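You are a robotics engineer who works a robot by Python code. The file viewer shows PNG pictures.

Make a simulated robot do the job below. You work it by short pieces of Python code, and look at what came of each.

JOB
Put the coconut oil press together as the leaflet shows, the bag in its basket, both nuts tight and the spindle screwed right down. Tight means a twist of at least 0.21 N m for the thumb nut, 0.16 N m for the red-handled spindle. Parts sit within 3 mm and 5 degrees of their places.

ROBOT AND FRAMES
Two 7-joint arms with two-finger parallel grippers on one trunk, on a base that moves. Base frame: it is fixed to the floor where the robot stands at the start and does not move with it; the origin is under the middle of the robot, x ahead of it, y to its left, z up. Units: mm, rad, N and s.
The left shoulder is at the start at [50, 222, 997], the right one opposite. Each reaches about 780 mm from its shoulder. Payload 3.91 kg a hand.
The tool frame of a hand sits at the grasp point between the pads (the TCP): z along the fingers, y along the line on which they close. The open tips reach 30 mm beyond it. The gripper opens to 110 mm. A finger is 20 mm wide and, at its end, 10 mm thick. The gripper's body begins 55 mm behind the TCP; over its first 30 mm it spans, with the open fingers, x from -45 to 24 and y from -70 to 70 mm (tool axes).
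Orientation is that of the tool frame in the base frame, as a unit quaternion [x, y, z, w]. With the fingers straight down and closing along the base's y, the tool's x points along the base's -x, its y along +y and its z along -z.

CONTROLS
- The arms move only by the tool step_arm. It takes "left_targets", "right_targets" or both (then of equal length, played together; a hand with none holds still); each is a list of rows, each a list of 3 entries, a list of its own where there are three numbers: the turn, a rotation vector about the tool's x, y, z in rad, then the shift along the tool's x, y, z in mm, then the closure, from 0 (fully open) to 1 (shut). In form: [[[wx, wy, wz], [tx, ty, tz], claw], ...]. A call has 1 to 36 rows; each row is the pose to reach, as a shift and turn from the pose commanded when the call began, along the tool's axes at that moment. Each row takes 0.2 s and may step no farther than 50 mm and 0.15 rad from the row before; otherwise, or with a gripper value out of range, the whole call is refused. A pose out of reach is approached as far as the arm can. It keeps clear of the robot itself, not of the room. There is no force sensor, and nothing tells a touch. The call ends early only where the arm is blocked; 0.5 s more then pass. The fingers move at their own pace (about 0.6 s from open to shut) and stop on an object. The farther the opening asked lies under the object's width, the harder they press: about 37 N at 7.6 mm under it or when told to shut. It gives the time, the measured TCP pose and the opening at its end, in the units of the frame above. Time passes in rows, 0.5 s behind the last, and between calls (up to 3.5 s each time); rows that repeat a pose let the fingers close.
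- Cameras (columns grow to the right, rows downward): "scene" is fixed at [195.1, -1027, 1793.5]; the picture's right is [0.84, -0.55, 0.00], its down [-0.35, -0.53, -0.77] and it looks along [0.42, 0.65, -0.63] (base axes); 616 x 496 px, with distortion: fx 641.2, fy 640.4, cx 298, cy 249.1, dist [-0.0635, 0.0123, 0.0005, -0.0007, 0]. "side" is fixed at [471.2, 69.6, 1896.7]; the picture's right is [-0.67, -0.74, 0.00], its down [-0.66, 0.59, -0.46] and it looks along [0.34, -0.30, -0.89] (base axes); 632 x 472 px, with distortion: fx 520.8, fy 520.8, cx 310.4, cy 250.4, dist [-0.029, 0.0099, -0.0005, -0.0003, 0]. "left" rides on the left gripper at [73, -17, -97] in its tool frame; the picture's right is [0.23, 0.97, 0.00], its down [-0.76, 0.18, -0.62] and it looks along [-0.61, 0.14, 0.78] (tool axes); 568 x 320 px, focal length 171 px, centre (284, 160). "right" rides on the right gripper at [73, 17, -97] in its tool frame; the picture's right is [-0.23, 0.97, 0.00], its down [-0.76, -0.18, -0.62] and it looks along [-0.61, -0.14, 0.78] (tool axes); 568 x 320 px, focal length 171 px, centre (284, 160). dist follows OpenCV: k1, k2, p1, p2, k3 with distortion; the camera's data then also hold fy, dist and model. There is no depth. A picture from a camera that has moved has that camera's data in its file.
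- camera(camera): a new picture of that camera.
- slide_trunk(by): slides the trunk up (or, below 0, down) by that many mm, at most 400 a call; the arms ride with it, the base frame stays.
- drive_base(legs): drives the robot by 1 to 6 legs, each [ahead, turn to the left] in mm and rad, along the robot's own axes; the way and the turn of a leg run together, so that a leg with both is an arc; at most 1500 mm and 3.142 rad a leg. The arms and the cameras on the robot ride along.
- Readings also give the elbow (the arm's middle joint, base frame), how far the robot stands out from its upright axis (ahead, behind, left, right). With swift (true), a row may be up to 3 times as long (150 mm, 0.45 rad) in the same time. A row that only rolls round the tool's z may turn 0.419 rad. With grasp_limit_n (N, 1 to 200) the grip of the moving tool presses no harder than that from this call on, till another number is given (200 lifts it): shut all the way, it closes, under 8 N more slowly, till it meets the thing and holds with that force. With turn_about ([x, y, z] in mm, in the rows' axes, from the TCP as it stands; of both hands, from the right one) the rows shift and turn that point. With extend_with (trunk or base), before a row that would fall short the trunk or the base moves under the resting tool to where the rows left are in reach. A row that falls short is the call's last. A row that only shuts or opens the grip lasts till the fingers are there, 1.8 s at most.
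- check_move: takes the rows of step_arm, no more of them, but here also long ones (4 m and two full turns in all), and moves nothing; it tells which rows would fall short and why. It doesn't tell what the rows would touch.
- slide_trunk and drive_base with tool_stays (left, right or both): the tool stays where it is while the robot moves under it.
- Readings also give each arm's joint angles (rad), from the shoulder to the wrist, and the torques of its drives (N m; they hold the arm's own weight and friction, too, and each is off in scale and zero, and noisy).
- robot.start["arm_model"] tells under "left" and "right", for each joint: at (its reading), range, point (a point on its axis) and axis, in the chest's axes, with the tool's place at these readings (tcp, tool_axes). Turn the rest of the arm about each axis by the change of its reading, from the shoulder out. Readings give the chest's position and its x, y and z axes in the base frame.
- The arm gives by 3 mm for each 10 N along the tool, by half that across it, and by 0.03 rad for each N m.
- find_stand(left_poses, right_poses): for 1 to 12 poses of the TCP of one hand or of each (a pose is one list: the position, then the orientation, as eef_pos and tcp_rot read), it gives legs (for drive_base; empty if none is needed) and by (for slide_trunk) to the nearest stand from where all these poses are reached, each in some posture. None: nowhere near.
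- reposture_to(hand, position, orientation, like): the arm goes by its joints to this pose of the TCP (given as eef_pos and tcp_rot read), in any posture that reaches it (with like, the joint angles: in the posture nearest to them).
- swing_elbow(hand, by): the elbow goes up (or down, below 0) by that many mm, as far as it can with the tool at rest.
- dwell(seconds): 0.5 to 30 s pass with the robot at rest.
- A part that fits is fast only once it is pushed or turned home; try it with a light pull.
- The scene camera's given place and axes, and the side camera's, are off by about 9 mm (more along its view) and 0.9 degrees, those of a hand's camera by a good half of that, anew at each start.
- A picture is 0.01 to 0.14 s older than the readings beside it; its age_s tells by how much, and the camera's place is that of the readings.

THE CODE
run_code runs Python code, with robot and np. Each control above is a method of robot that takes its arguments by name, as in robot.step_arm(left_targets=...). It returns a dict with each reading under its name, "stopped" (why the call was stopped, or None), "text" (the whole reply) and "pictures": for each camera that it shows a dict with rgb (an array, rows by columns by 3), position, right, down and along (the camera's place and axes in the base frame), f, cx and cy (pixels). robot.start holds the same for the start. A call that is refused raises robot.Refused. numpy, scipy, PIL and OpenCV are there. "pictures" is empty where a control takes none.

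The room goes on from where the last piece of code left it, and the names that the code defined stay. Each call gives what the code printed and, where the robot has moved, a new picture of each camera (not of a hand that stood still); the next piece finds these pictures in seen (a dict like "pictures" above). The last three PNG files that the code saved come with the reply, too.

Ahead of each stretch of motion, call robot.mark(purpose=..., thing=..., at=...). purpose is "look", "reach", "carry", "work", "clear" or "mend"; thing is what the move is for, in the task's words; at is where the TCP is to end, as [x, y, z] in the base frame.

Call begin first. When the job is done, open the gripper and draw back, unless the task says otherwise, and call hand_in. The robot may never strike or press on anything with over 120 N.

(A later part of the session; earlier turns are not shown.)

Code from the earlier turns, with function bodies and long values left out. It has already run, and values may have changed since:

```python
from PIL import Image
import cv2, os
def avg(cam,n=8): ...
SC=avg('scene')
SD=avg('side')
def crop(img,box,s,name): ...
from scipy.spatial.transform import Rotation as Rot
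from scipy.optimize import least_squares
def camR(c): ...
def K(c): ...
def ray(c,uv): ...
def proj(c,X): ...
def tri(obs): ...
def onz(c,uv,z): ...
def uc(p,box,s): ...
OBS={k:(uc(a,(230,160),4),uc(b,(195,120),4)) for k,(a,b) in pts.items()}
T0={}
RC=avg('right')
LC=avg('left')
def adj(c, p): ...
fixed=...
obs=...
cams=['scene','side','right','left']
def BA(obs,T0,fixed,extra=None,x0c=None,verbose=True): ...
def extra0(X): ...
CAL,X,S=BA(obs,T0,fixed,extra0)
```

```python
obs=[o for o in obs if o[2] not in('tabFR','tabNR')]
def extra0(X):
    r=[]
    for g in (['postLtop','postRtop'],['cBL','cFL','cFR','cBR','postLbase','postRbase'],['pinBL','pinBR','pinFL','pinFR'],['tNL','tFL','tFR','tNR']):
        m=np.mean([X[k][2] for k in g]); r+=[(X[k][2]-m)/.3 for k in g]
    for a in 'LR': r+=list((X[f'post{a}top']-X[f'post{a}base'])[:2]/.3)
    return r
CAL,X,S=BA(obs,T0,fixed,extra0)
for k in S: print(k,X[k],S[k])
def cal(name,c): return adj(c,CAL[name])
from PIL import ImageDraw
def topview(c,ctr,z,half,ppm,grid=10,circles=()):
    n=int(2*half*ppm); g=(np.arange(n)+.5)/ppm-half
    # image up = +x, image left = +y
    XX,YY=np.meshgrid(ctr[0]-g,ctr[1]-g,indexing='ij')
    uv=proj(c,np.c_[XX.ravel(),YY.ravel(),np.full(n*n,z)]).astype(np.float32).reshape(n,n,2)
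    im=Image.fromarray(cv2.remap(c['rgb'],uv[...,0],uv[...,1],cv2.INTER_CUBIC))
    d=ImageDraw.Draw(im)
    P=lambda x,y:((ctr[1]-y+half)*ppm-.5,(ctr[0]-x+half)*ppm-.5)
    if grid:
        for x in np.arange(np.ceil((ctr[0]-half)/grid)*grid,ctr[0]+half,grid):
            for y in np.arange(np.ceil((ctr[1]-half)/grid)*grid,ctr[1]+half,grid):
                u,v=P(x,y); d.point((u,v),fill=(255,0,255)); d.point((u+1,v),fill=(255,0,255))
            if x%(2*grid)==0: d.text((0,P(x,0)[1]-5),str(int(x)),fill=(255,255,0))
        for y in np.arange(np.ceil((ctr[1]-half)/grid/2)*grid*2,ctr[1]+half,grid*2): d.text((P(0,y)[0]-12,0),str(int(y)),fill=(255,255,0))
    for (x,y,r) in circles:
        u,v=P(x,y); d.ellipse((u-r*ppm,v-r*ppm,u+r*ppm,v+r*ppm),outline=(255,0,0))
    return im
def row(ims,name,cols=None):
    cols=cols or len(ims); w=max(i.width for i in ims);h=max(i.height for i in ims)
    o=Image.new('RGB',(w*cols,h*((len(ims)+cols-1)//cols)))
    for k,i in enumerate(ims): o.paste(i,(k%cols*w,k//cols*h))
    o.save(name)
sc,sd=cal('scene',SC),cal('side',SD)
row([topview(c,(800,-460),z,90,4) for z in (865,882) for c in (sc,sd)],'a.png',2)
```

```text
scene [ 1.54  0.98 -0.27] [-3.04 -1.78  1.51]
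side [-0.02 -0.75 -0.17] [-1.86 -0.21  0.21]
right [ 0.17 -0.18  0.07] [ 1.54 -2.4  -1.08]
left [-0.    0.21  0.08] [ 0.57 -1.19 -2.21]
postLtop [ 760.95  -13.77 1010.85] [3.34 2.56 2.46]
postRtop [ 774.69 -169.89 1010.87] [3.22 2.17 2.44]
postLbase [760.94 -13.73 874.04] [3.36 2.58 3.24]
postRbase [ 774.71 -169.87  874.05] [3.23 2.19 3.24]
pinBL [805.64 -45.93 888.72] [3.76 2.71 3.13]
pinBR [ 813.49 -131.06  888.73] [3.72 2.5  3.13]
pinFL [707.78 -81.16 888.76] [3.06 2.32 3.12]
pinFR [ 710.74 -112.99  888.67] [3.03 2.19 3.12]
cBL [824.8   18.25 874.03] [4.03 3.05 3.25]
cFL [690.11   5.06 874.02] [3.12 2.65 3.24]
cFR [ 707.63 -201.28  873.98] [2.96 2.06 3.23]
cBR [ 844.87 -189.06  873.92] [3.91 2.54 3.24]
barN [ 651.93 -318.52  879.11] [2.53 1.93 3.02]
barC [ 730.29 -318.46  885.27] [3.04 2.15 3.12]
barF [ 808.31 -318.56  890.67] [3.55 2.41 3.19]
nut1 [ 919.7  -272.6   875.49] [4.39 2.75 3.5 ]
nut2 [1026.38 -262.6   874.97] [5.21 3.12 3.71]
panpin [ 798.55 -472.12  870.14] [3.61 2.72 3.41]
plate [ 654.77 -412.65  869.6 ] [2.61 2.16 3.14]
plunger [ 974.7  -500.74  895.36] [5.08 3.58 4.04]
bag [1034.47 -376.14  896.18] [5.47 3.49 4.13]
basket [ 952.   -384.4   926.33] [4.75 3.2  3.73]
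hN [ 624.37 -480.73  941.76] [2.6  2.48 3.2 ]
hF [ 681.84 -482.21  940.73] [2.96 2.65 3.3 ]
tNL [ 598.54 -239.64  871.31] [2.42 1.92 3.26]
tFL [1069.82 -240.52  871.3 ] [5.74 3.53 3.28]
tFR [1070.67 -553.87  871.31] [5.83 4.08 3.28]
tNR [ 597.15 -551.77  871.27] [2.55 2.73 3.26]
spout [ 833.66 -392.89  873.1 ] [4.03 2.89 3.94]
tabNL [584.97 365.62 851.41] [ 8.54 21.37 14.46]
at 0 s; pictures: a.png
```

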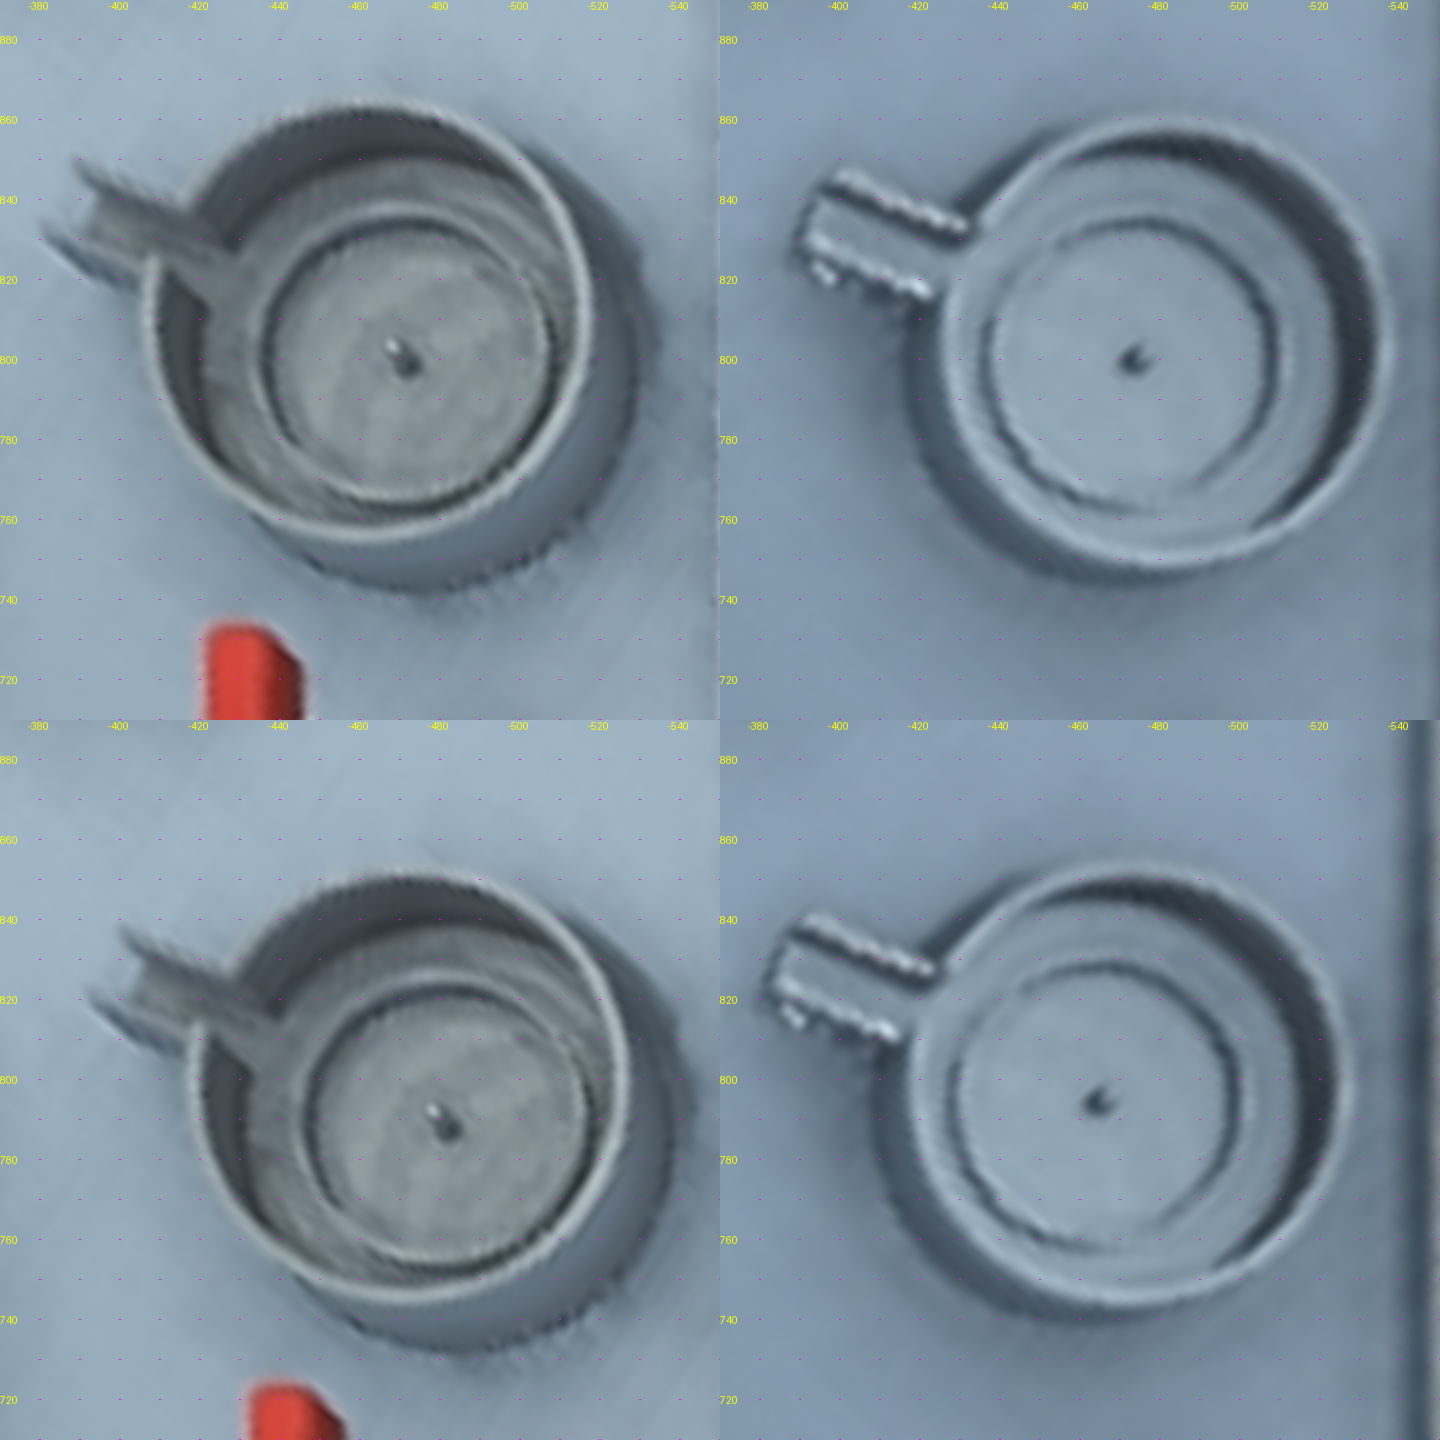

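```python
row([topview(c,p,z,50,4.5) for p,z in (((655,-412),869.6),((952,-384),926),((1034,-376),896),((975,-500),870),((920,-272),875),((1026,-262),875)) for c in (sc,sd)],'a.png',4)
row([topview(c,p,z,120,3) for p,z in (((767,-91),874),((730,-318),885)) for c in (sc,sd)],'b.png',2)
row([topview(c,p,z,50,5) for p,z in (((653,-481),945),((653,-481),861)) for c in (sc,sd)],'c.png',2)
```

```text
at 0 s; pictures: a.png, b.png, c.png
```

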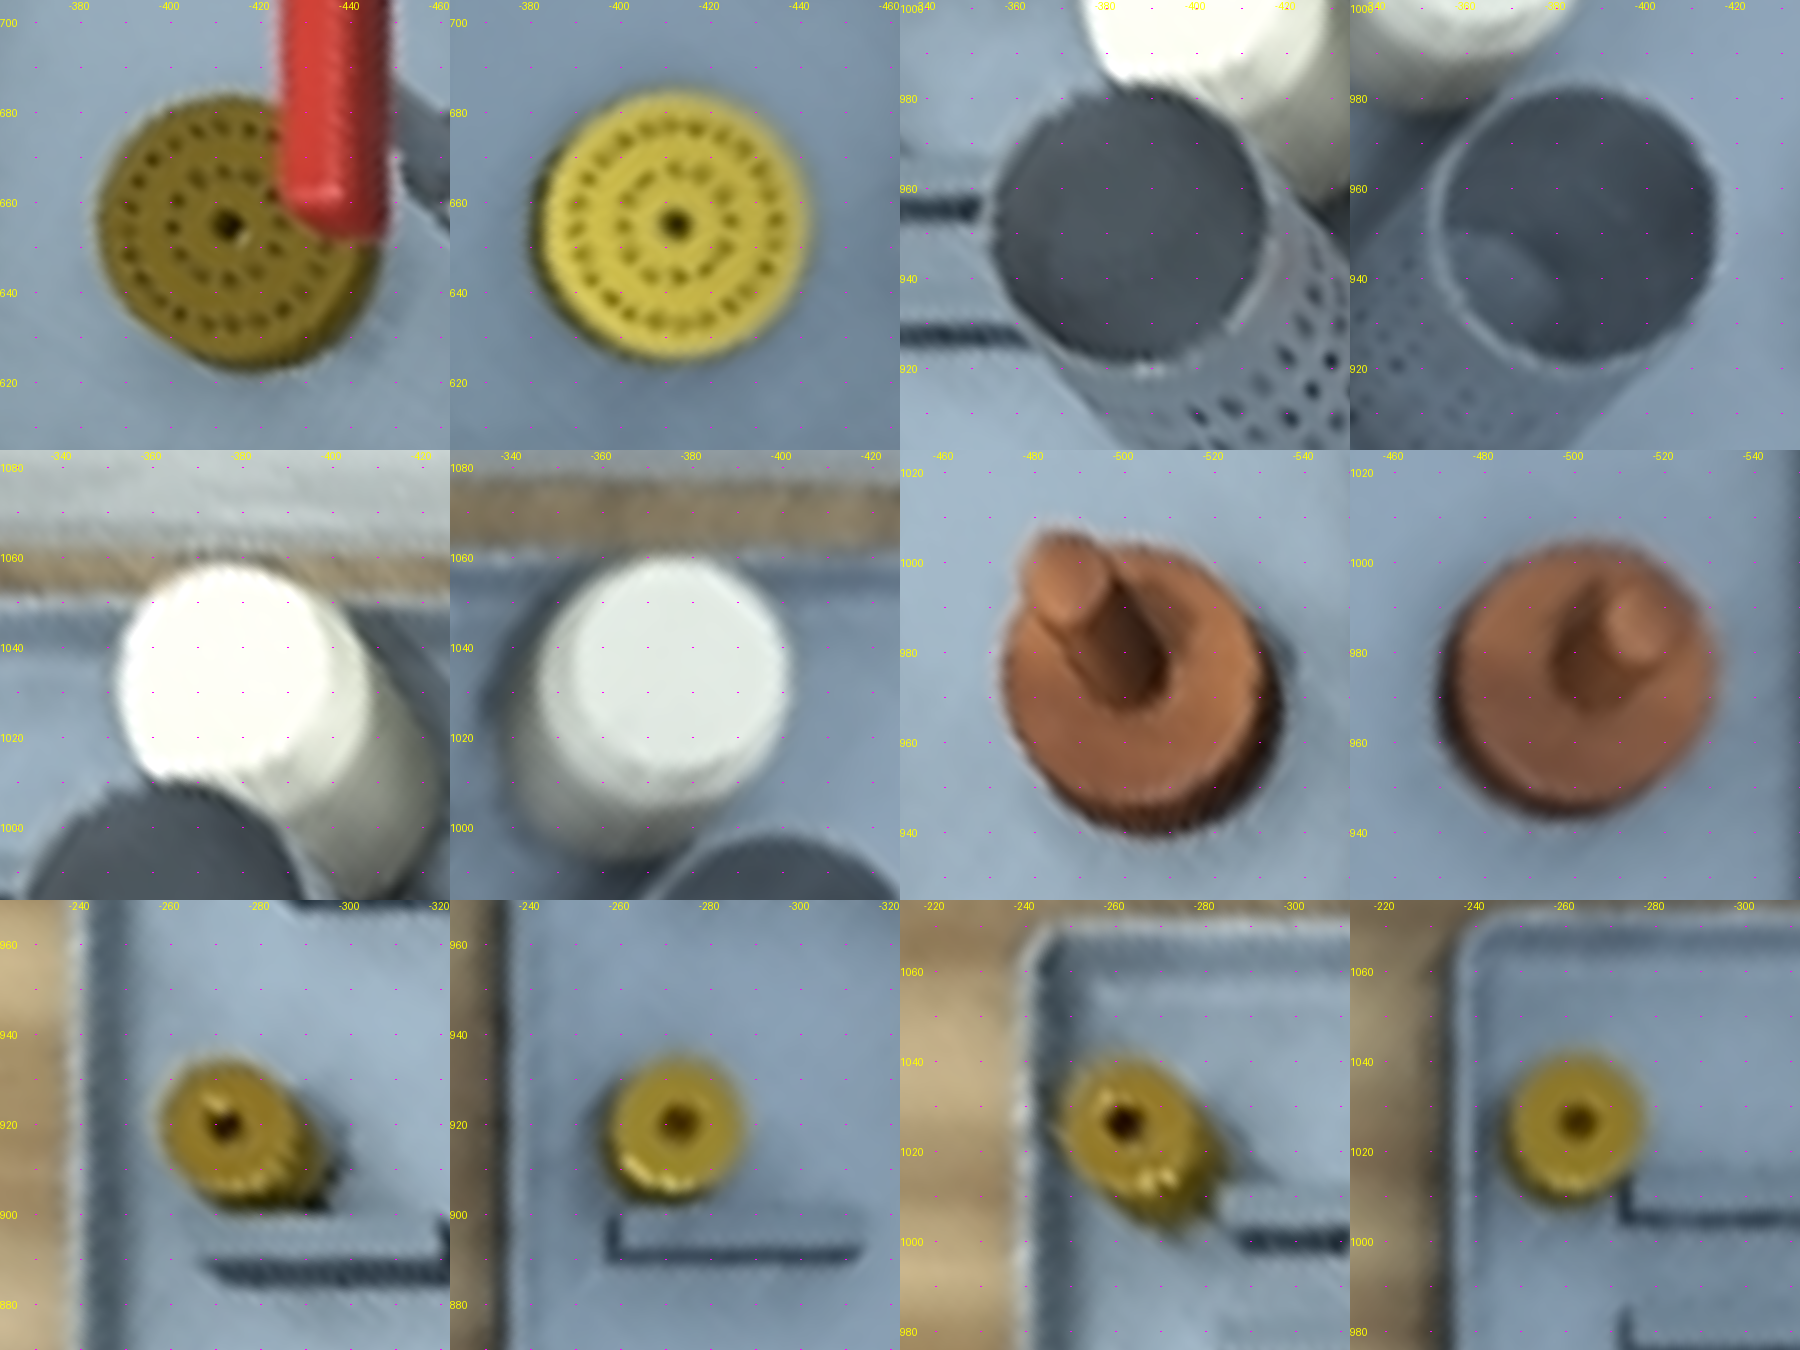

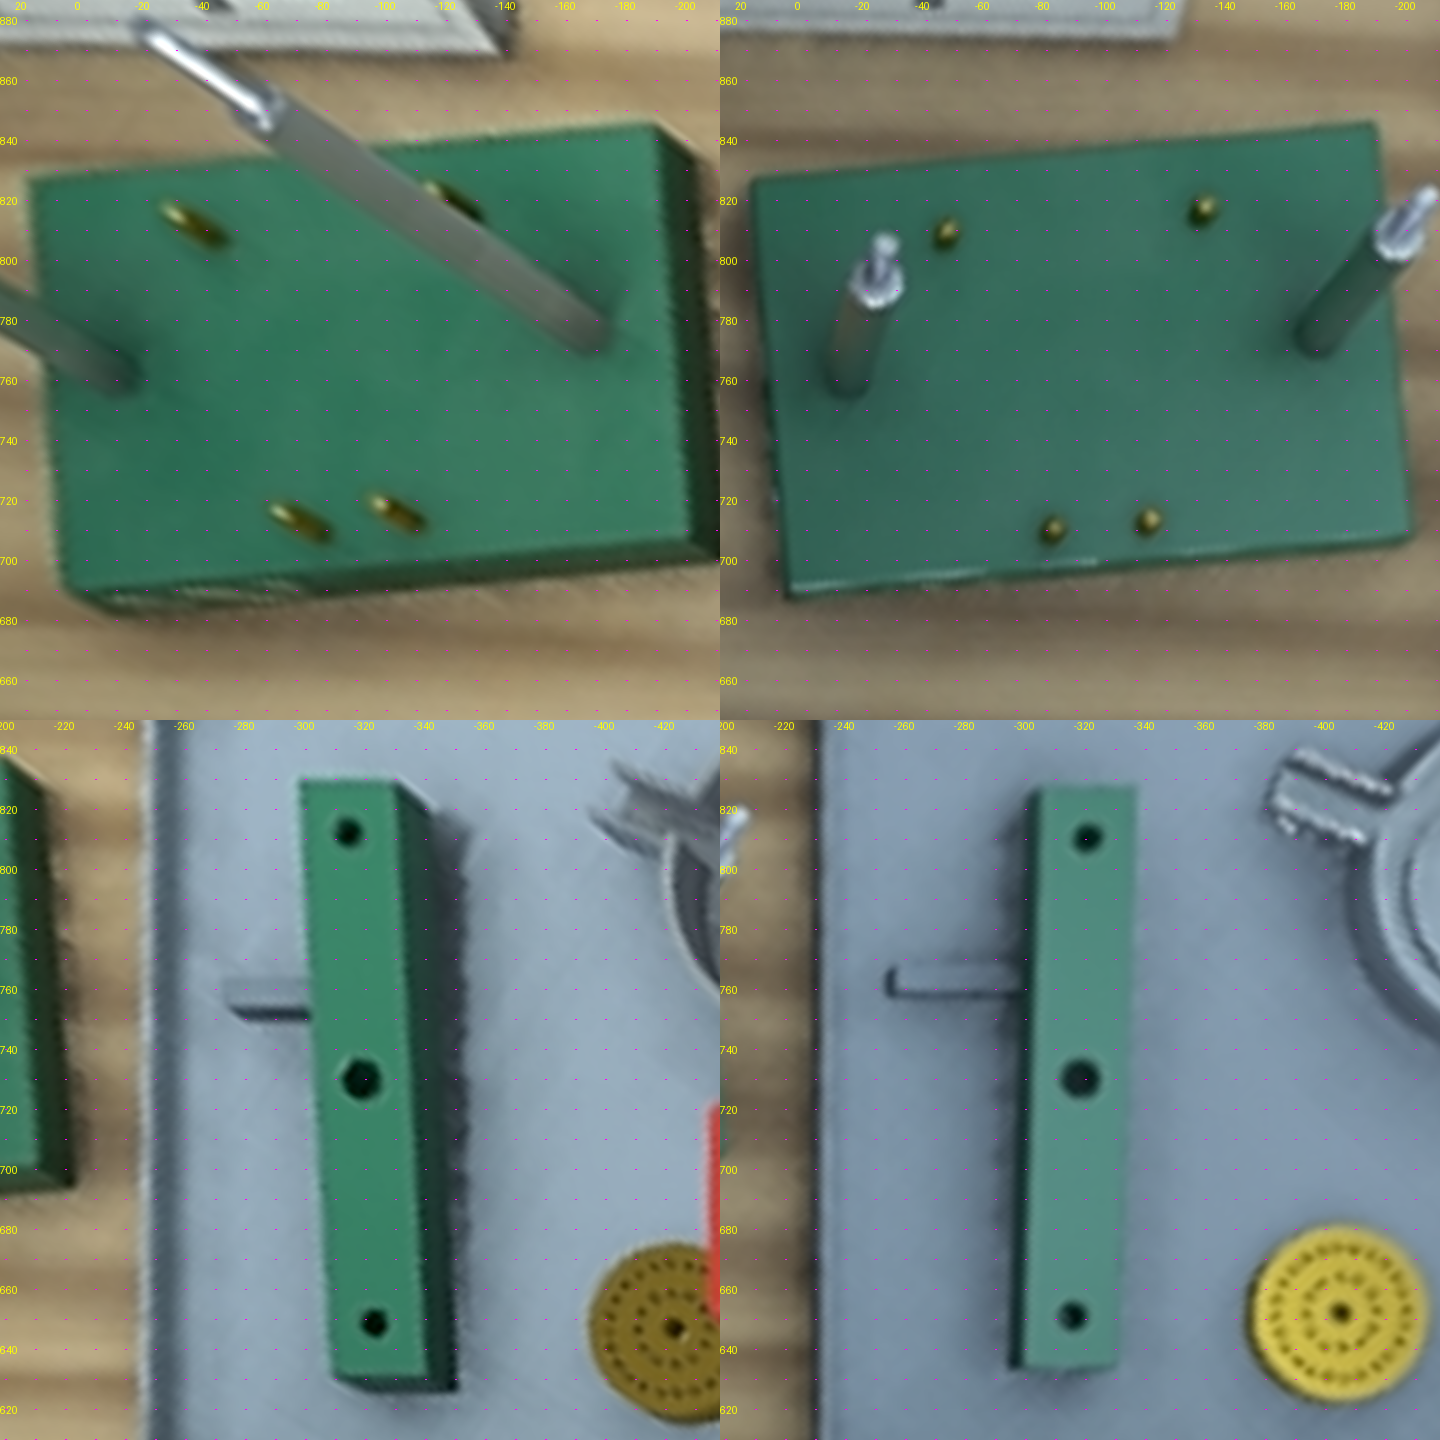

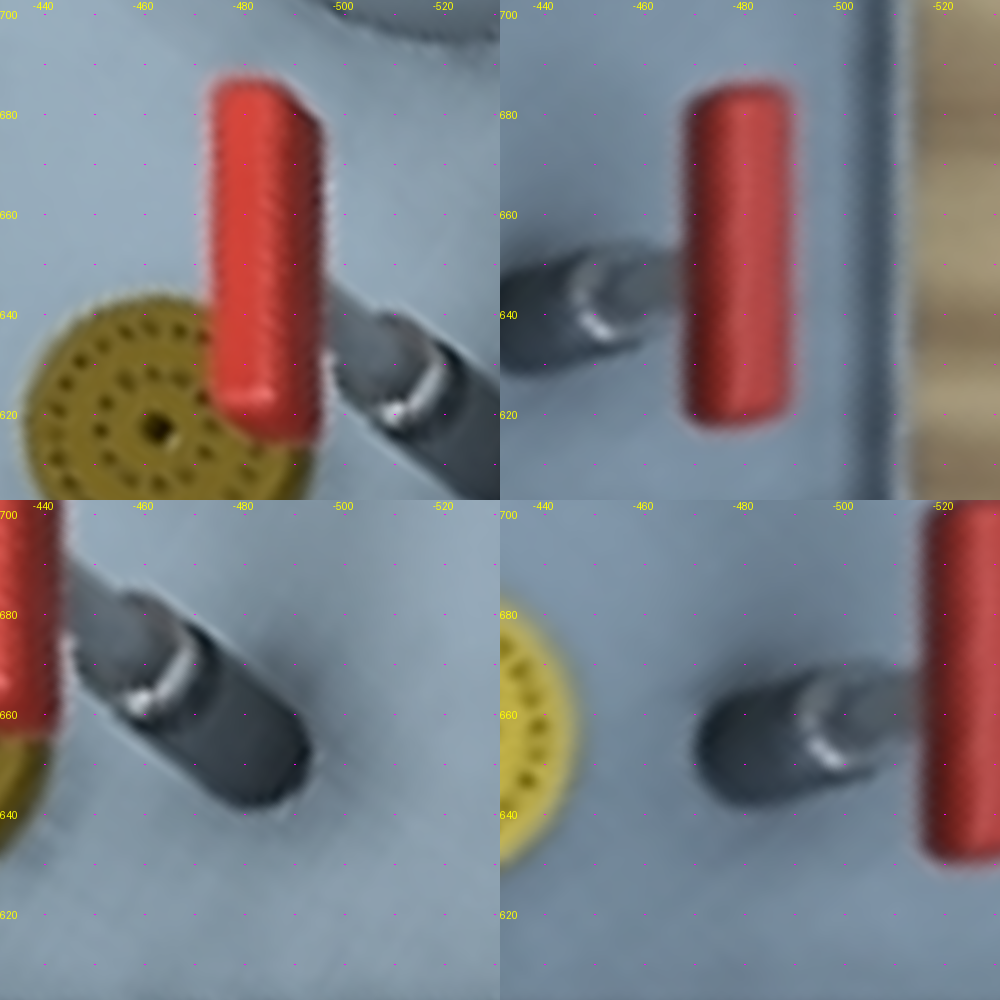

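```python
crop(LC['rgb'],(0,0,568,320),3,'a.png')
crop(SC['rgb'],(0,0,616,496),2,'b.png')
crop(SD['rgb'],(0,0,632,472),2,'c.png')
```

```text
at 0 s; pictures: a.png, b.png, c.png
```

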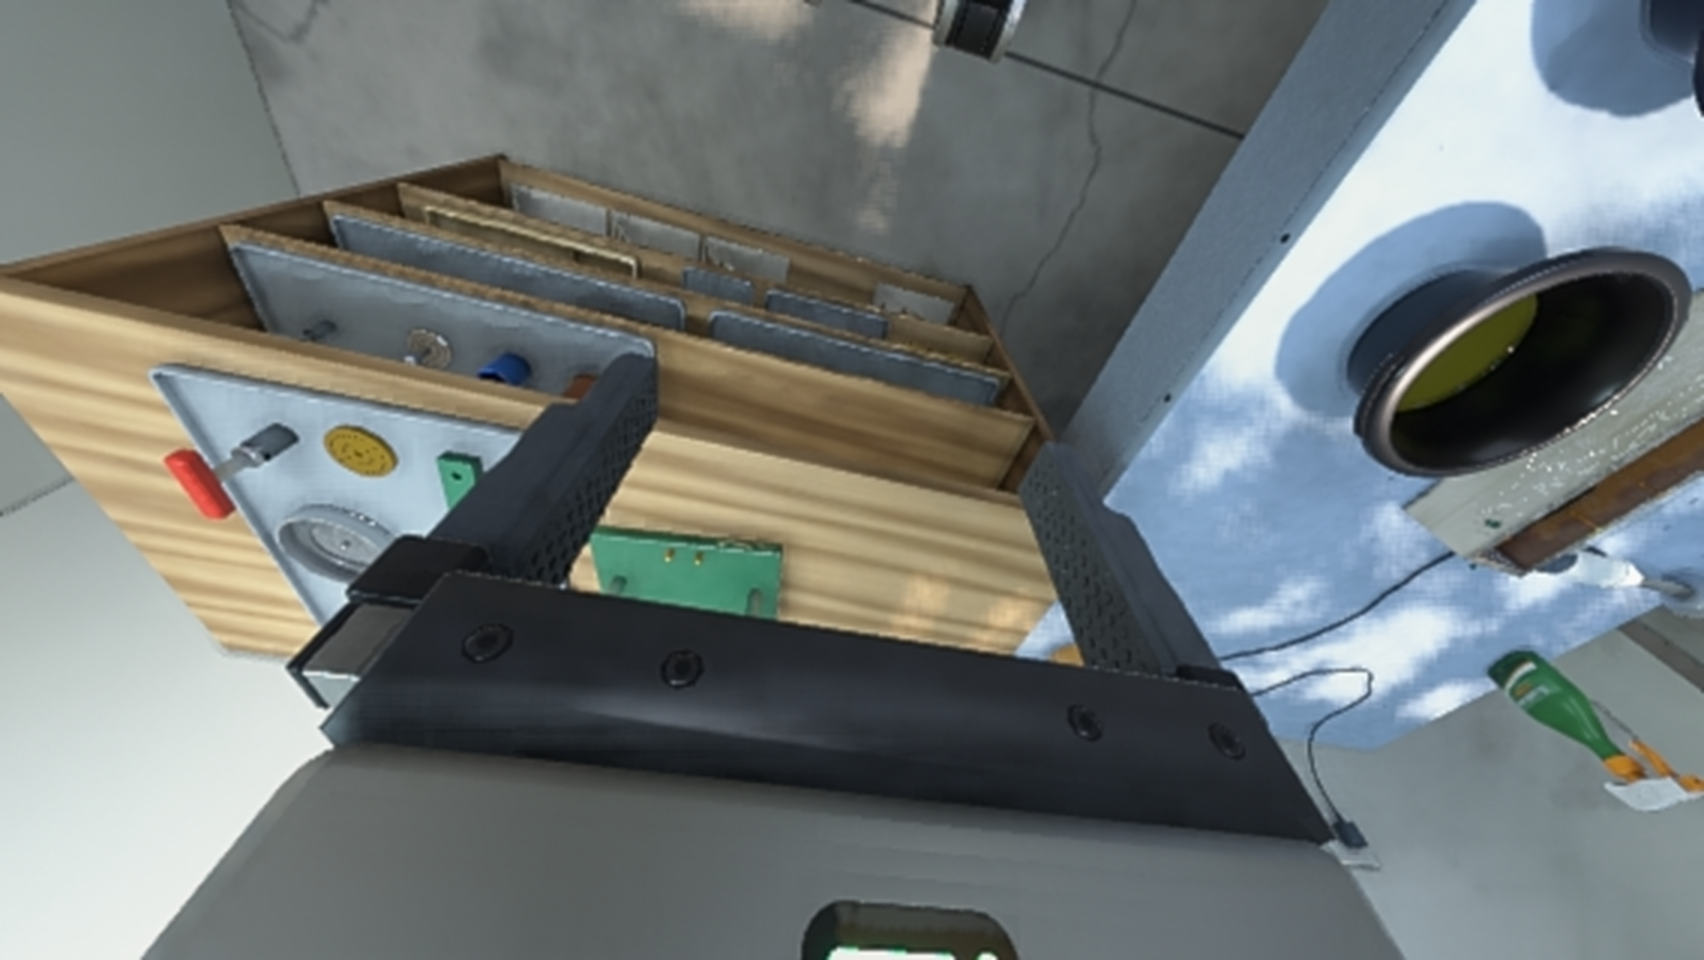

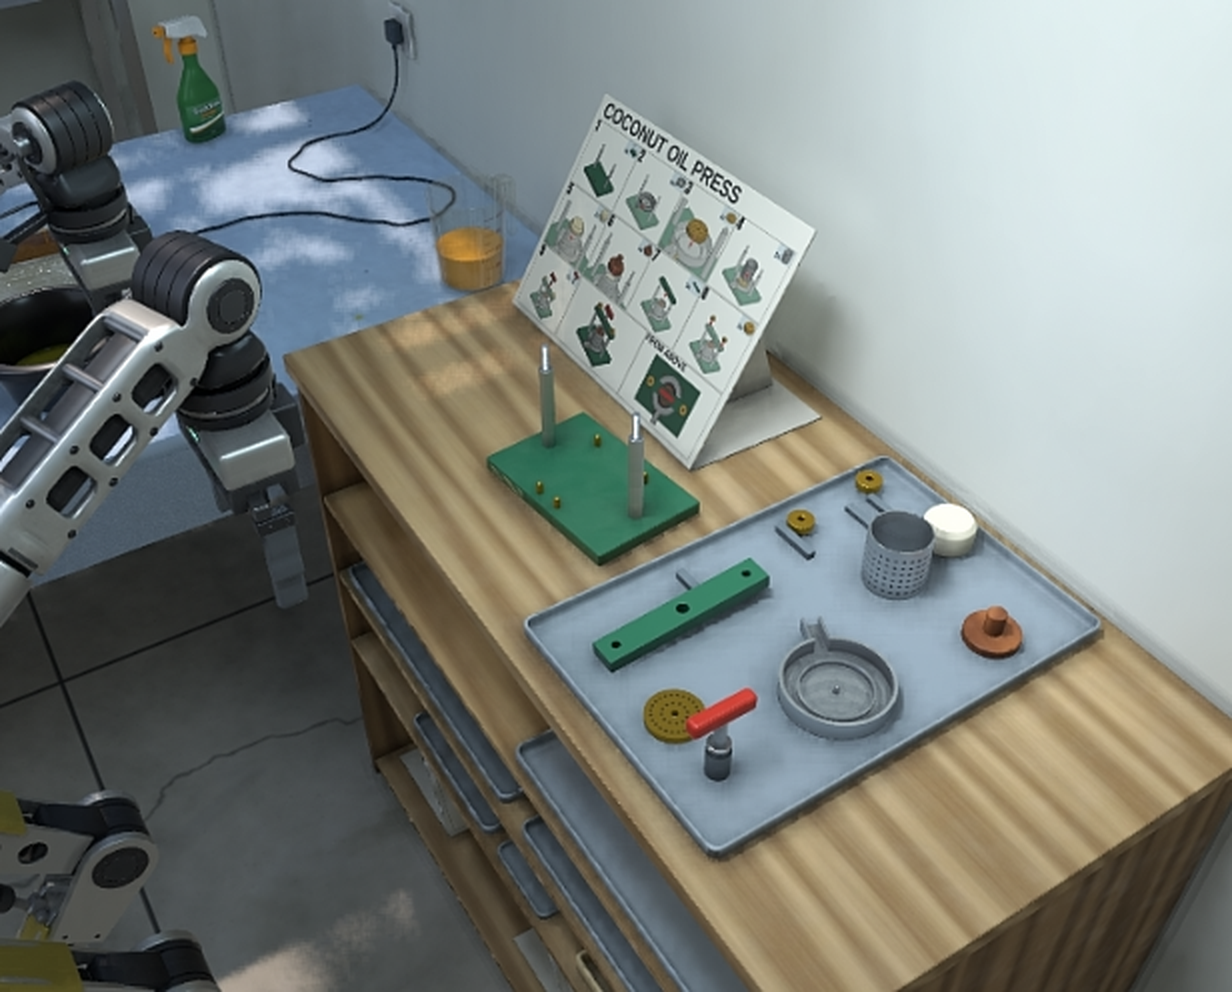

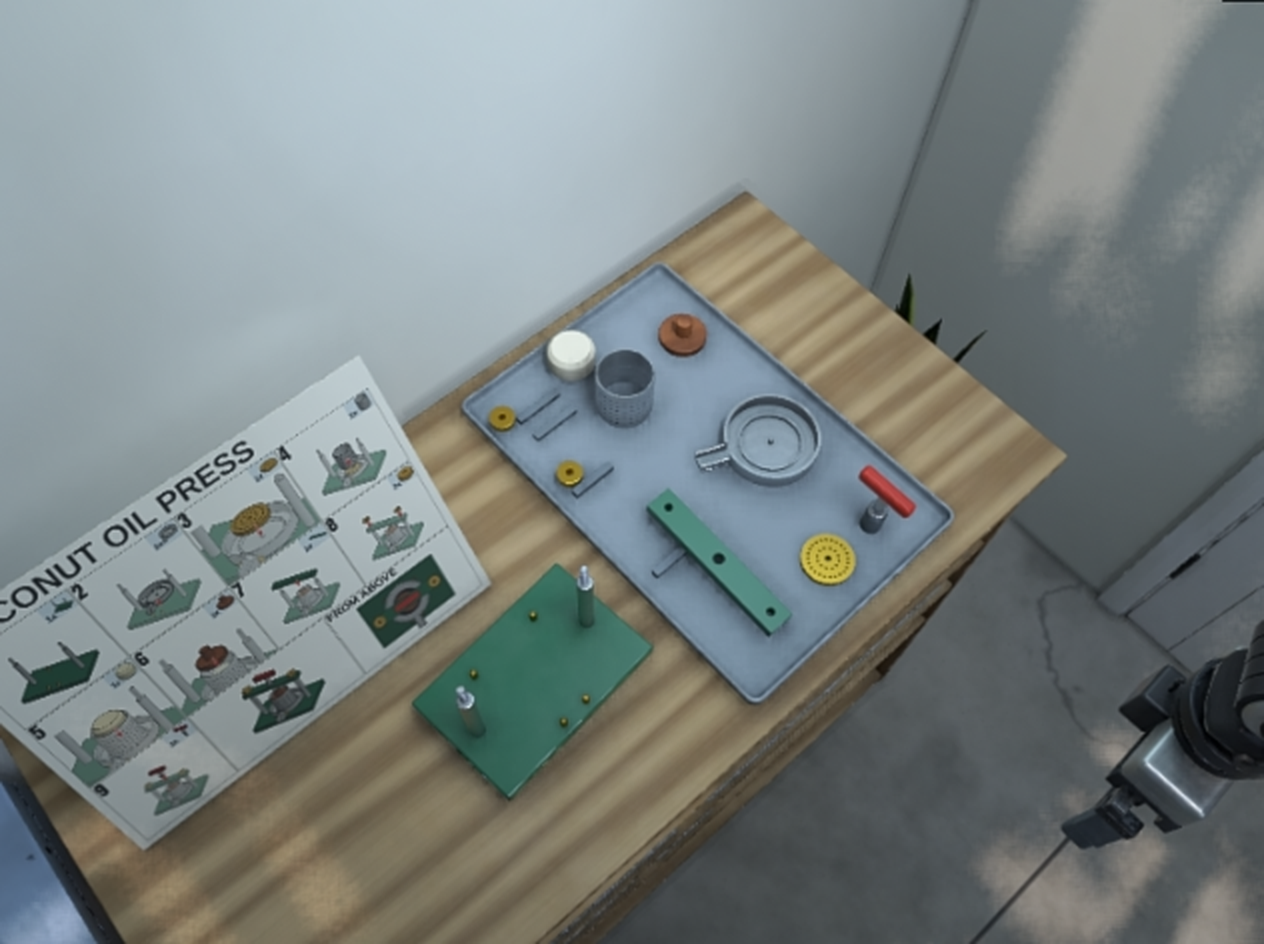

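```python
lc,rc=cal('left',LC),cal('right',RC)
u2=lambda p:uc(p,(0,0),2);u3=lambda p:uc(p,(0,0),3)
print('plug',tri([(sc,u2((393,32))),(lc,u3((1349,833)))]))
print('socket corner',tri([(sc,u2((413,58))),(lc,u3((1372,848)))]))
print('blue far corner',tri([(sc,u2((361,87))),(lc,u3((1372,748)))]))
print('leaf TR',tri([(sc,u2((817,231))),(sd,u2((358,356)))]))
print('leaf BR',tri([(sc,u2((691,468))),(sd,u2((490,583)))]))
print('leaf BL',tri([(sc,u2((513,303))),(sd,u2((146,850)))]))
for p in [(748,192),(1066,457),(410,420),(540,942),(120,942)]: print('side table',onz(sd,u2(p),858))
for p in [(284,356),(1230,745),(775,355),(830,990)]: print('scene table',onz(sc,u2(p),858))
print('room corner side',ray(sd,u2((972,5))),onz(sd,u2((1100,595)),0))
print('floor corner left',onz(lc,u3((500,155)),0),onz(lc,u3((968,285)),0))
print('wall floor',onz(sc,u2((1150,985)),0))
for z in (740,760,780): print([onz(lc,u3(p),z) for p in [(1478,0),(1105,500)]], onz(sc,u2((361,87)),z))
print('knee',onz(sc,u2((220,985)),400),onz(sc,u2((158,850)),400),onz(lc,u3((965,55)),400))
print('wall corner',tri([(sd,u2((972,5))),(lc,u3((35,497)))]))
```

```text
plug (array([1102.08, 1093.84,  941.27]), [np.float64(1.2040528411814022), np.float64(1.2040528411813167)])
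socket corner (array([1098.13, 1071.94,  937.  ]), [np.float64(44.75008263005877), np.float64(44.75008263005849)])
blue far corner (array([1113.79, 1317.9 ,  761.41]), [np.float64(5.663641113908815), np.float64(5.6636411139090495)])
leaf TR (array([1032.47, -127.96, 1119.24]), [np.float64(1.4206797389814427), np.float64(1.4206797389814283)])
leaf BR (array([ 881.  , -124.98,  861.19]), [np.float64(0.7127141515151333), np.float64(0.7127141515152331)])
leaf BL (array([887.27, 294.25, 860.35]), [np.float64(0.85614532768662), np.float64(0.8561453276865898)])
side table [1088.5  -733.67  858.  ]
side table [ 557.19 -718.26  858.  ]
side table [1103.79 -185.86  858.  ]
side table [571.73  67.52 858.  ]
side table [831.73 355.96 858.  ]
scene table [580.94 354.24 858.  ]
scene table [1062.98 -719.71  858.  ]
scene table [1106.87    2.88  858.  ]
scene table [ 601.55 -698.29  858.  ]
room corner side (array([ 472.65,   70.79, 1896.61]), array([ 0.36, -0.73, -0.57])) [  390.66 -1163.51     0.  ]
floor corner left [ 565.41 -710.07    0.  ] [595.   348.41   0.  ]
wall floor [1378.87 -662.69    0.  ]
[array([116.25, 439.65, 740.  ]), array([631.22, 425.84, 740.  ])] [1129.75 1352.58  740.  ]
[array([121.83, 422.79, 760.  ]), array([617.45, 409.5 , 760.  ])] [1111.99 1307.49  760.  ]
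[array([127.4 , 405.92, 780.  ]), array([603.68, 393.15, 780.  ])] [1094.23 1262.4   780.  ]
knee [ 208.33 -146.92  400.  ] [207.11  73.92 400.  ] [214.22 125.68 400.  ]
wall corner (array([ 1453.63, -1800.63,   367.62]), [np.float64(65.81817977804423), np.float64(65.81817977804411)])
at 0 s; pictures: none, as the robot has not moved
```

```python
crop(SC['rgb'],(0,380,150,496),7,'a.png')
crop(LC['rgb'],(250,0,370,40),9,'b.png')
print(tri([(sc,u2((122,862))),(lc,u3((940,10)))]))
for u in (150,200,250,300,350,400): print(u,onz(lc,(u,0),0),onz(lc,(u,0),250),onz(rc,(u,0),0),onz(rc,(u,0),250))
def Rtool(yaw,tilt=0.):
    # yaw: turn about world z from the default (fingers down, closing along y); tilt>0: fingers lean towards tool -x (away from camera side)
    R0=np.diag([-1.,1,-1])
    return Rot.from_euler('z',yaw,degrees=True).as_matrix()@R0@Rot.from_euler('y',-tilt,degrees=True).as_matrix()
print(Rtool(0,30))
def pose7(p,R): return list(map(float,p))+list(map(float,Rot.from_matrix(R).as_quat()))
for tilt in (0,20,35):
    ps=[pose7(p,Rtool(0,tilt)) for p in [(1034,-376,905),(1026,-262,895),(975,-500,905)]]+[pose7(p,Rtool(0)) for p in [(767,-91,920),(761,-14,1030),(655,-412,895)]]
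    r=robot.find_stand(right_poses=ps); print(tilt,r['text'] if isinstance(r,dict) else r)
```

```text
(array([171.05,  80.77, 398.64]), [np.float64(9.112474185984448), np.float64(9.112474185984539)])
150 [ 330.56 -751.31    0.  ] [ 317.63 -605.48  250.  ] [  11.86 -986.32   -0.  ] [  62.48 -851.15  250.  ]
200 [ 268.94 -484.62    0.  ] [ 268.11 -391.2   250.  ] [  73.29 -718.77    0.  ] [ 111.94 -635.73  250.  ]
250 [ 207.43 -218.42    0.  ] [ 218.69 -177.3   250.  ] [ 134.74 -451.07    0.  ] [ 161.42 -420.18  250.  ]
300 [146.03  47.29   0.  ] [169.35  36.2  250.  ] [ 196.23 -183.22    0.  ] [ 210.93 -204.52  250.  ]
350 [ 84.74 312.52   0.  ] [120.11 249.31 250.  ] [257.76  84.78   0.  ] [260.47  11.27 250.  ]
400 [ 23.57 577.26   0.  ] [ 70.96 462.03 250.  ] [319.32 352.93   0.  ] [310.03 227.18 250.  ]
[[-0.87  0.    0.5 ]
 [ 0.    1.    0.  ]
 [-0.5   0.   -0.87]]
0 legs: None
by: None
20 legs: [[0.0, -0.785], [318.2, 0.0], [0.0, 1.833]]
by: 100.0
35 legs: [[0.0, -0.785], [318.2, 0.0], [0.0, 1.833]]
by: 100.0
at 0 s; pictures: scene, side, a.png, b.png
```

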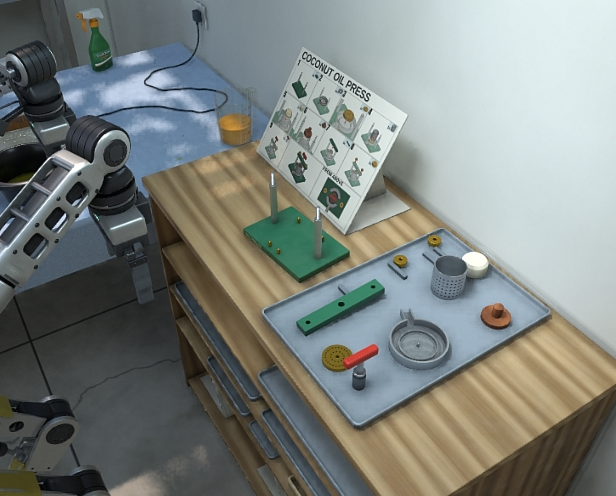

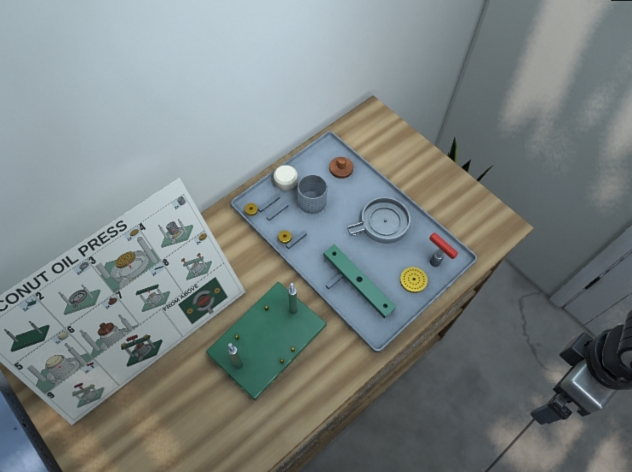

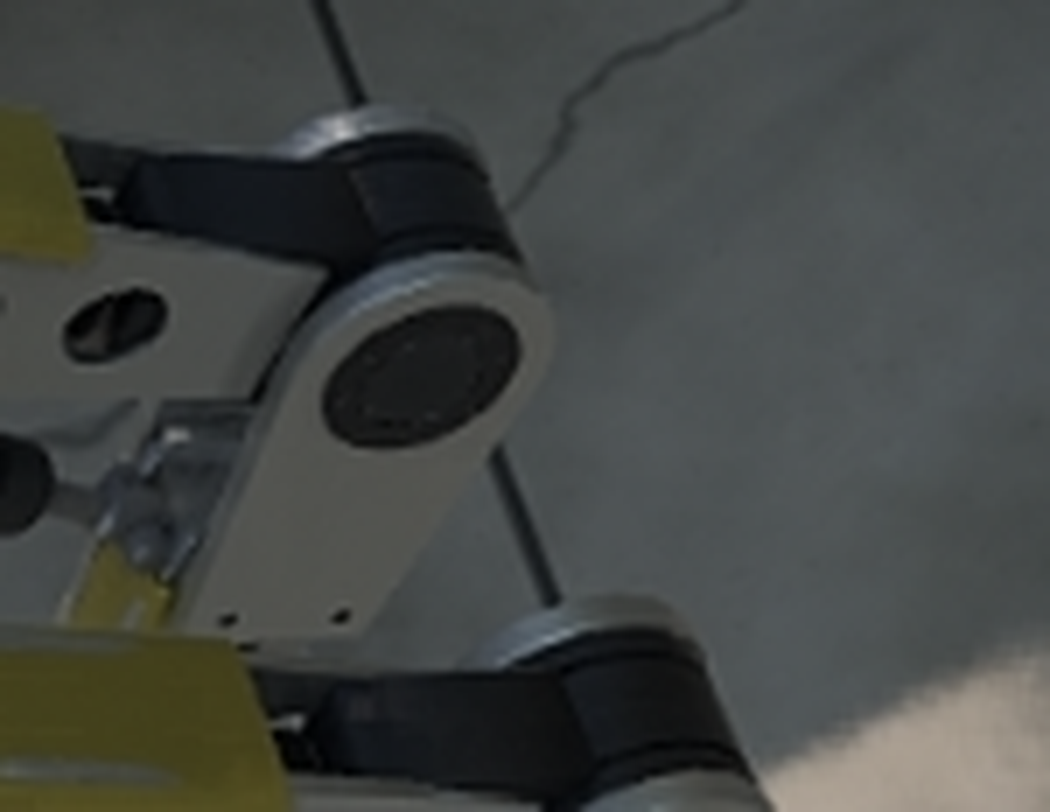

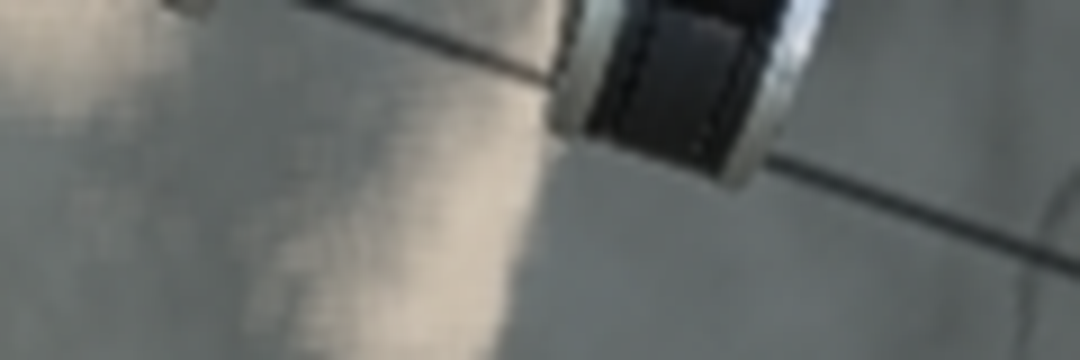

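```python
AM=robot.start['arm_model']
def fk(hand,q,full=False):
    m=AM[hand];R=np.eye(3);t=np.zeros(3);pts=[];ax=[]
    for i in range(7):
        p=np.array(m['point'][i]);a=np.array(m['axis'][i]);a=a/np.linalg.norm(a)
        pts.append(R@p+t);ax.append(R@a)
        Ri=Rot.from_rotvec(a*(q[i]-m['at'][i])).as_matrix()
        t=t+R@(p-Ri@p);R=R@Ri
    P=R@np.array(m['tcp'])+t;Rt=R@np.array(m['tool_axes']).T
    return (P,Rt,np.array(pts),np.array(ax)) if full else (P,Rt)
def ik(hand,P,R,q0,free7=False,it=150,k0=0.15):
    lo,hi=np.array(AM[hand]['range']).T.copy()
    mid=(lo+hi)/2;half=(hi-lo)/2
    if free7: lo[6],hi[6]=-20,20
    q=np.array(q0,float)
    for i in range(it):
        p,Rt,pts,ax=fk(hand,q,True)
        e=np.r_[(P-p)/300,Rot.from_matrix(R@Rt.T).as_rotvec()]
        J=np.vstack([np.cross(ax,p-pts).T/300,ax.T])
        Ji=J.T@np.linalg.inv(J@J.T+1e-3*np.eye(6))
        g=-((q-mid)/half)**5;g[6]=0
        dq=Ji@e+(k0 if i<it-15 else 0)*(np.eye(7)-np.linalg.pinv(J)@J)@g
        dq*=min(1,.3/np.abs(dq).max());q=np.clip(q+dq,lo,hi)
    p,Rt=fk(hand,q)
    return q,np.linalg.norm(p-P),np.linalg.norm(Rot.from_matrix(R@Rt.T).as_rotvec())
def tochest(P,R,st):
    Rz=Rot.from_euler('z',st[2],degrees=True).as_matrix()
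    return Rz.T@(np.array(P,float)-[st[0],st[1],st[3]]),Rz.T@R
tasks=[('panpick',(778,-522,902),-22),('panplace',(821,-87,915),95),('plate',(655,-412,893),90),('plateplace',(767,-91,910),5),('basket',(952,-384,930),5),
('bag',(1034,-376,912),5),('bagup',(1034,-376,960),5),('plunger',(975,-500,905),5),('bar',(730,-318,900),0),('barplace',(767,-91,1045),95),('nut1',(920,-272,897),90),('nut2',(1026,-262,897),90),
('postL',(761,-14,1040),0),('postR',(775,-170,1040),0),('spindle',(653,-481,955),0),('spindleup',(653,-481,1020),0),('spplace',(767,-91,1100),0)]
def evalstand(hand,st):
    print(hand,st)
    for n,p,y in tasks:
        P,R=tochest(p,Rtool(y),st)
        q,e,er=ik(hand,P,R,AM[hand]['at'],True,it=60)
        el=fk(hand,q,True)[2][3]; el=Rot.from_euler('z',st[2],degrees=True).apply(el)+[st[0],st[1],st[3]]
        print(f'{n:10s}',q,round(e,1),round(er,2),el.round())
evalstand('left',(280,-400,-55,1170))
evalstand('right',(280,-250,55,1170))
```

```text
left (280, -400, -55, 1170)
panpick    [ 1.41  1.27 -1.65  1.94 -1.7   1.37 -1.88] 0.0 0.0 [ 779. -240. 1151.]
panplace   [ 1.35  2.37 -1.78  1.75 -1.47  1.19 -1.18] 0.0 0.0 [ 559.  -26. 1209.]
plate      [ 1.23  1.61 -1.69  2.51 -1.95  1.31  0.38] 11.4 0.03 [ 739. -148. 1165.]
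plateplace [ 1.19  2.5  -1.82  1.95 -1.44  1.01 -2.72] 0.0 0.0 [ 528.  -29. 1250.]
basket     [ 1.45  1.5  -1.61  1.42 -1.56  1.41 -2.17] 0.0 0.0 [ 756. -177. 1164.]
bag        [ 1.42  1.25 -1.63  0.84 -1.47  1.39 -2.51] 0.0 0.0 [ 781. -247. 1152.]
bagup      [ 1.56  1.27 -1.64  0.88 -1.52  1.51 -2.49] 0.0 0.0 [ 780. -240. 1168.]
plunger    [ 1.44  1.11 -1.64  1.07 -1.53  1.38 -2.14] 0.0 0.0 [ 787. -288. 1149.]
bar        [ 1.2   2.04 -1.67  2.39 -1.78  1.16 -1.79] 0.0 0.0 [ 654.  -67. 1210.]
barplace   [ 1.42  2.57 -1.36  1.96 -1.4   1.65 -1.16] 15.5 0.04 [ 502.  -18. 1209.]
nut1       [ 1.42  1.81 -1.73  1.59 -1.54  1.26 -0.84] 0.0 0.0 [ 703. -104. 1175.]
nut2       [ 1.35  1.48 -1.67  0.9  -1.39  1.31 -1.21] 0.0 0.0 [ 758. -182. 1158.]
postL      [ 1.49  2.57 -1.4   1.75 -1.48  1.69 -3.08] 36.5 0.09 [ 501.  -16. 1193.]
postR      [ 1.28  2.5  -1.31  2.11 -1.33  1.52 -2.55] 0.0 0.0 [ 525.  -26. 1240.]
spindle    [ 1.57  1.35 -1.68  2.46 -1.66  1.5  -1.07] 0.0 0.0 [ 774. -220. 1167.]
spindleup  [ 1.82  1.34 -1.66  2.45 -1.41  1.63 -1.07] 0.0 0.0 [ 773. -219. 1190.]
spplace    [ 1.39  2.57 -1.18  1.89 -1.33  1.8  -2.81] 6.8 0.02 [ 502.  -20. 1220.]
right (280, -250, 55, 1170)
panpick    [ 0.89  2.37 -1.75  2.   -1.32  0.78 -2.32] 0.0 0.0 [ 583. -592. 1293.]
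panplace   [-0.94  2.31  0.4   1.69 -1.14  0.9  -3.38] 0.0 0.0 [ 768. -313. 1277.]
plate      [-1.04  0.27  1.07  2.51 -2.13  1.84 -3.98] 18.4 0.07 [ 434. -587. 1018.]
plateplace [-0.92  2.31  0.41  1.89 -1.28  0.87 -1.57] 0.0 0.0 [ 767. -315. 1282.]
basket     [ 0.5   1.82 -0.96  1.44 -1.27  1.17 -2.63] 0.0 0.0 [ 720. -519. 1227.]
bag        [ 0.71  1.4  -0.73  0.86 -1.66  1.48 -2.86] 0.0 0.0 [ 759. -460. 1131.]
bagup      [ 0.82  1.43 -0.71  0.9  -1.71  1.6  -2.85] 0.0 0.0 [ 759. -464. 1144.]
plunger    [ 0.7   1.82 -1.34  1.13 -1.09  1.11 -3.05] 0.0 0.0 [ 714. -530. 1214.]
bar        [ 0.54  2.03 -1.17  2.39 -1.72  0.89 -1.68] 0.0 0.0 [ 686. -537. 1273.]
barplace   [-0.6   2.24  0.51  1.89 -1.09  1.24 -3.24] 0.0 0.0 [ 747. -366. 1320.]
nut1       [-0.03  1.54 -0.21  1.57 -1.61  1.33 -3.74] 0.0 0.0 [ 745. -491. 1155.]
nut2       [-1.15  2.16  0.14  0.88 -0.57  1.03 -4.33] 0.0 0.0 [ 784. -346. 1221.]
postL      [-0.84  2.44  0.71  1.66 -1.04  1.24 -1.56] 0.0 0.0 [ 747. -290. 1315.]
postR      [-0.21  2.07  0.14  2.06 -1.17  1.27 -1.66] 0.0 0.0 [ 732. -445. 1308.]
spindle    [ 0.36  2.57 -1.73  2.51 -1.11  0.33 -2.82] 42.9 0.15 [ 587. -511. 1392.]
spindleup  [ 1.94  2.57 -1.34  2.51 -1.48  2.01 -2.48] 67.0 0.24 [ 508. -623. 1087.]
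spplace    [-0.5   2.27  0.55  1.83 -1.    1.37 -1.62] 0.0 0.0 [ 735. -374. 1336.]
at 0 s; pictures: none, as the robot has not moved
```

```python
def legs2pose(legs):
    x=y=h=0
    for a,t in legs:
        if abs(t)<1e-6: x+=a*np.cos(h);y+=a*np.sin(h)
        else: x+=a/t*(np.sin(h+t)-np.sin(h));y+=a/t*(-np.cos(h+t)+np.cos(h));h+=t
    return round(x),round(y),round(np.degrees(h))
import time
for hand in ('left','right'):
  for p in [(900,-376,905),(1034,-376,905),(1080,-376,905),(1150,-376,905),(1400,-376,905)]:
    for yaw in (0,180):
        t=time.time();r=robot.find_stand(**{hand+'_poses':[pose7(p,Rtool(yaw))]})
        print(hand,p,yaw,None if r['legs'] is None else legs2pose(r['legs']),r['by'],round(time.time()-t,1))
```

```text
left (900, -376, 905) 0 (225, -375, -60) 0.0 0.6
left (900, -376, 905) 180 (225, -375, -60) 0.0 0.7
left (1034, -376, 905) 0 None None 0.6
left (1034, -376, 905) 180 None None 0.7
left (1080, -376, 905) 0 None None 0.5
left (1080, -376, 905) 180 None None 0.6
left (1150, -376, 905) 0 None None 0.5
left (1150, -376, 905) 180 None None 0.4
left (1400, -376, 905) 0 None None 0.3
left (1400, -376, 905) 180 None None 0.4
right (900, -376, 905) 0 (225, -225, 60) 100.0 0.7
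right (900, -376, 905) 180 (225, -225, 60) 100.0 0.6
right (1034, -376, 905) 0 None None 0.5
right (1034, -376, 905) 180 None None 0.6
right (1080, -376, 905) 0 None None 0.5
right (1080, -376, 905) 180 None None 0.6
right (1150, -376, 905) 0 None None 0.5
right (1150, -376, 905) 180 None None 0.6
right (1400, -376, 905) 0 None None 0.4
right (1400, -376, 905) 180 None None 0.4
at 0 s; pictures: scene, side
```

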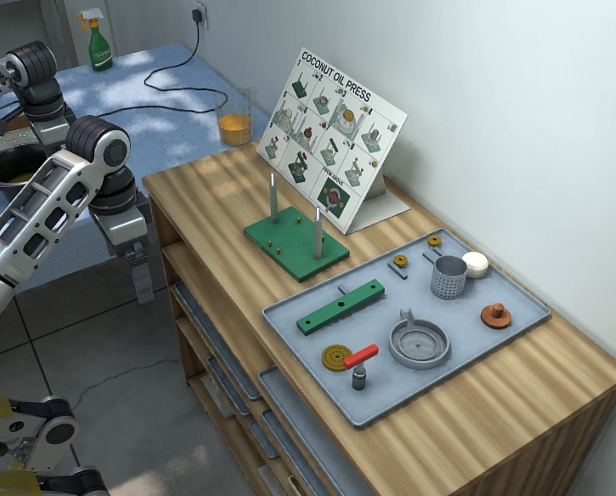

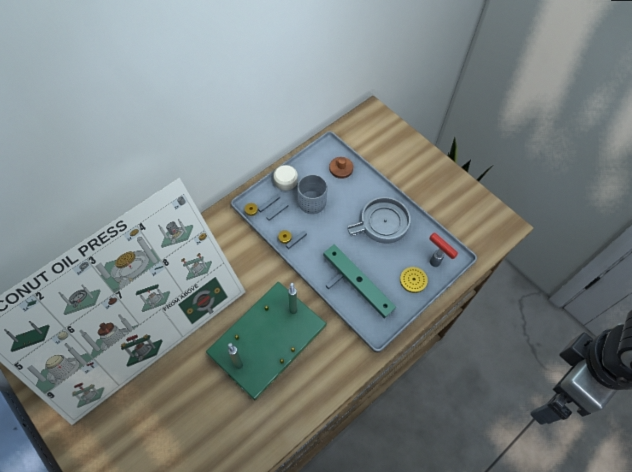

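```python
for p,yaw in [((-1034,-222,905),180),((-1400,-222,905),180),((700,-222,905),0),((760,-222,905),0),((820,-222,905),0),((860,-222,905),0),((940,-222,905),0),((980,-222,905),0),((1000,-300,905),0),((900,-950,905),0),((1000,-950,905),0)]:
    r=robot.find_stand(right_poses=[pose7(p,Rtool(yaw))])
    print(p,yaw,None if r['legs'] is None else legs2pose(r['legs']),r['by'])
```

```text
(-1034, -222, 905) 180 (-675, 0, 0) 0.0
(-1400, -222, 905) 180 (-1050, 0, 0) 0.0
(700, -222, 905) 0 (225, 0, 0) 0.0
(760, -222, 905) 0 (225, 0, 15) 0.0
(820, -222, 905) 0 (225, 0, 30) 0.0
(860, -222, 905) 0 (225, -75, 30) 100.0
(940, -222, 905) 0 (225, -150, 60) 100.0
(980, -222, 905) 0 (225, -150, 60) 100.0
(1000, -300, 905) 0 (225, -225, 60) 100.0
(900, -950, 905) 0 (225, -825, 60) 0.0
(1000, -950, 905) 0 None None
at 0 s; pictures: scene, side
```

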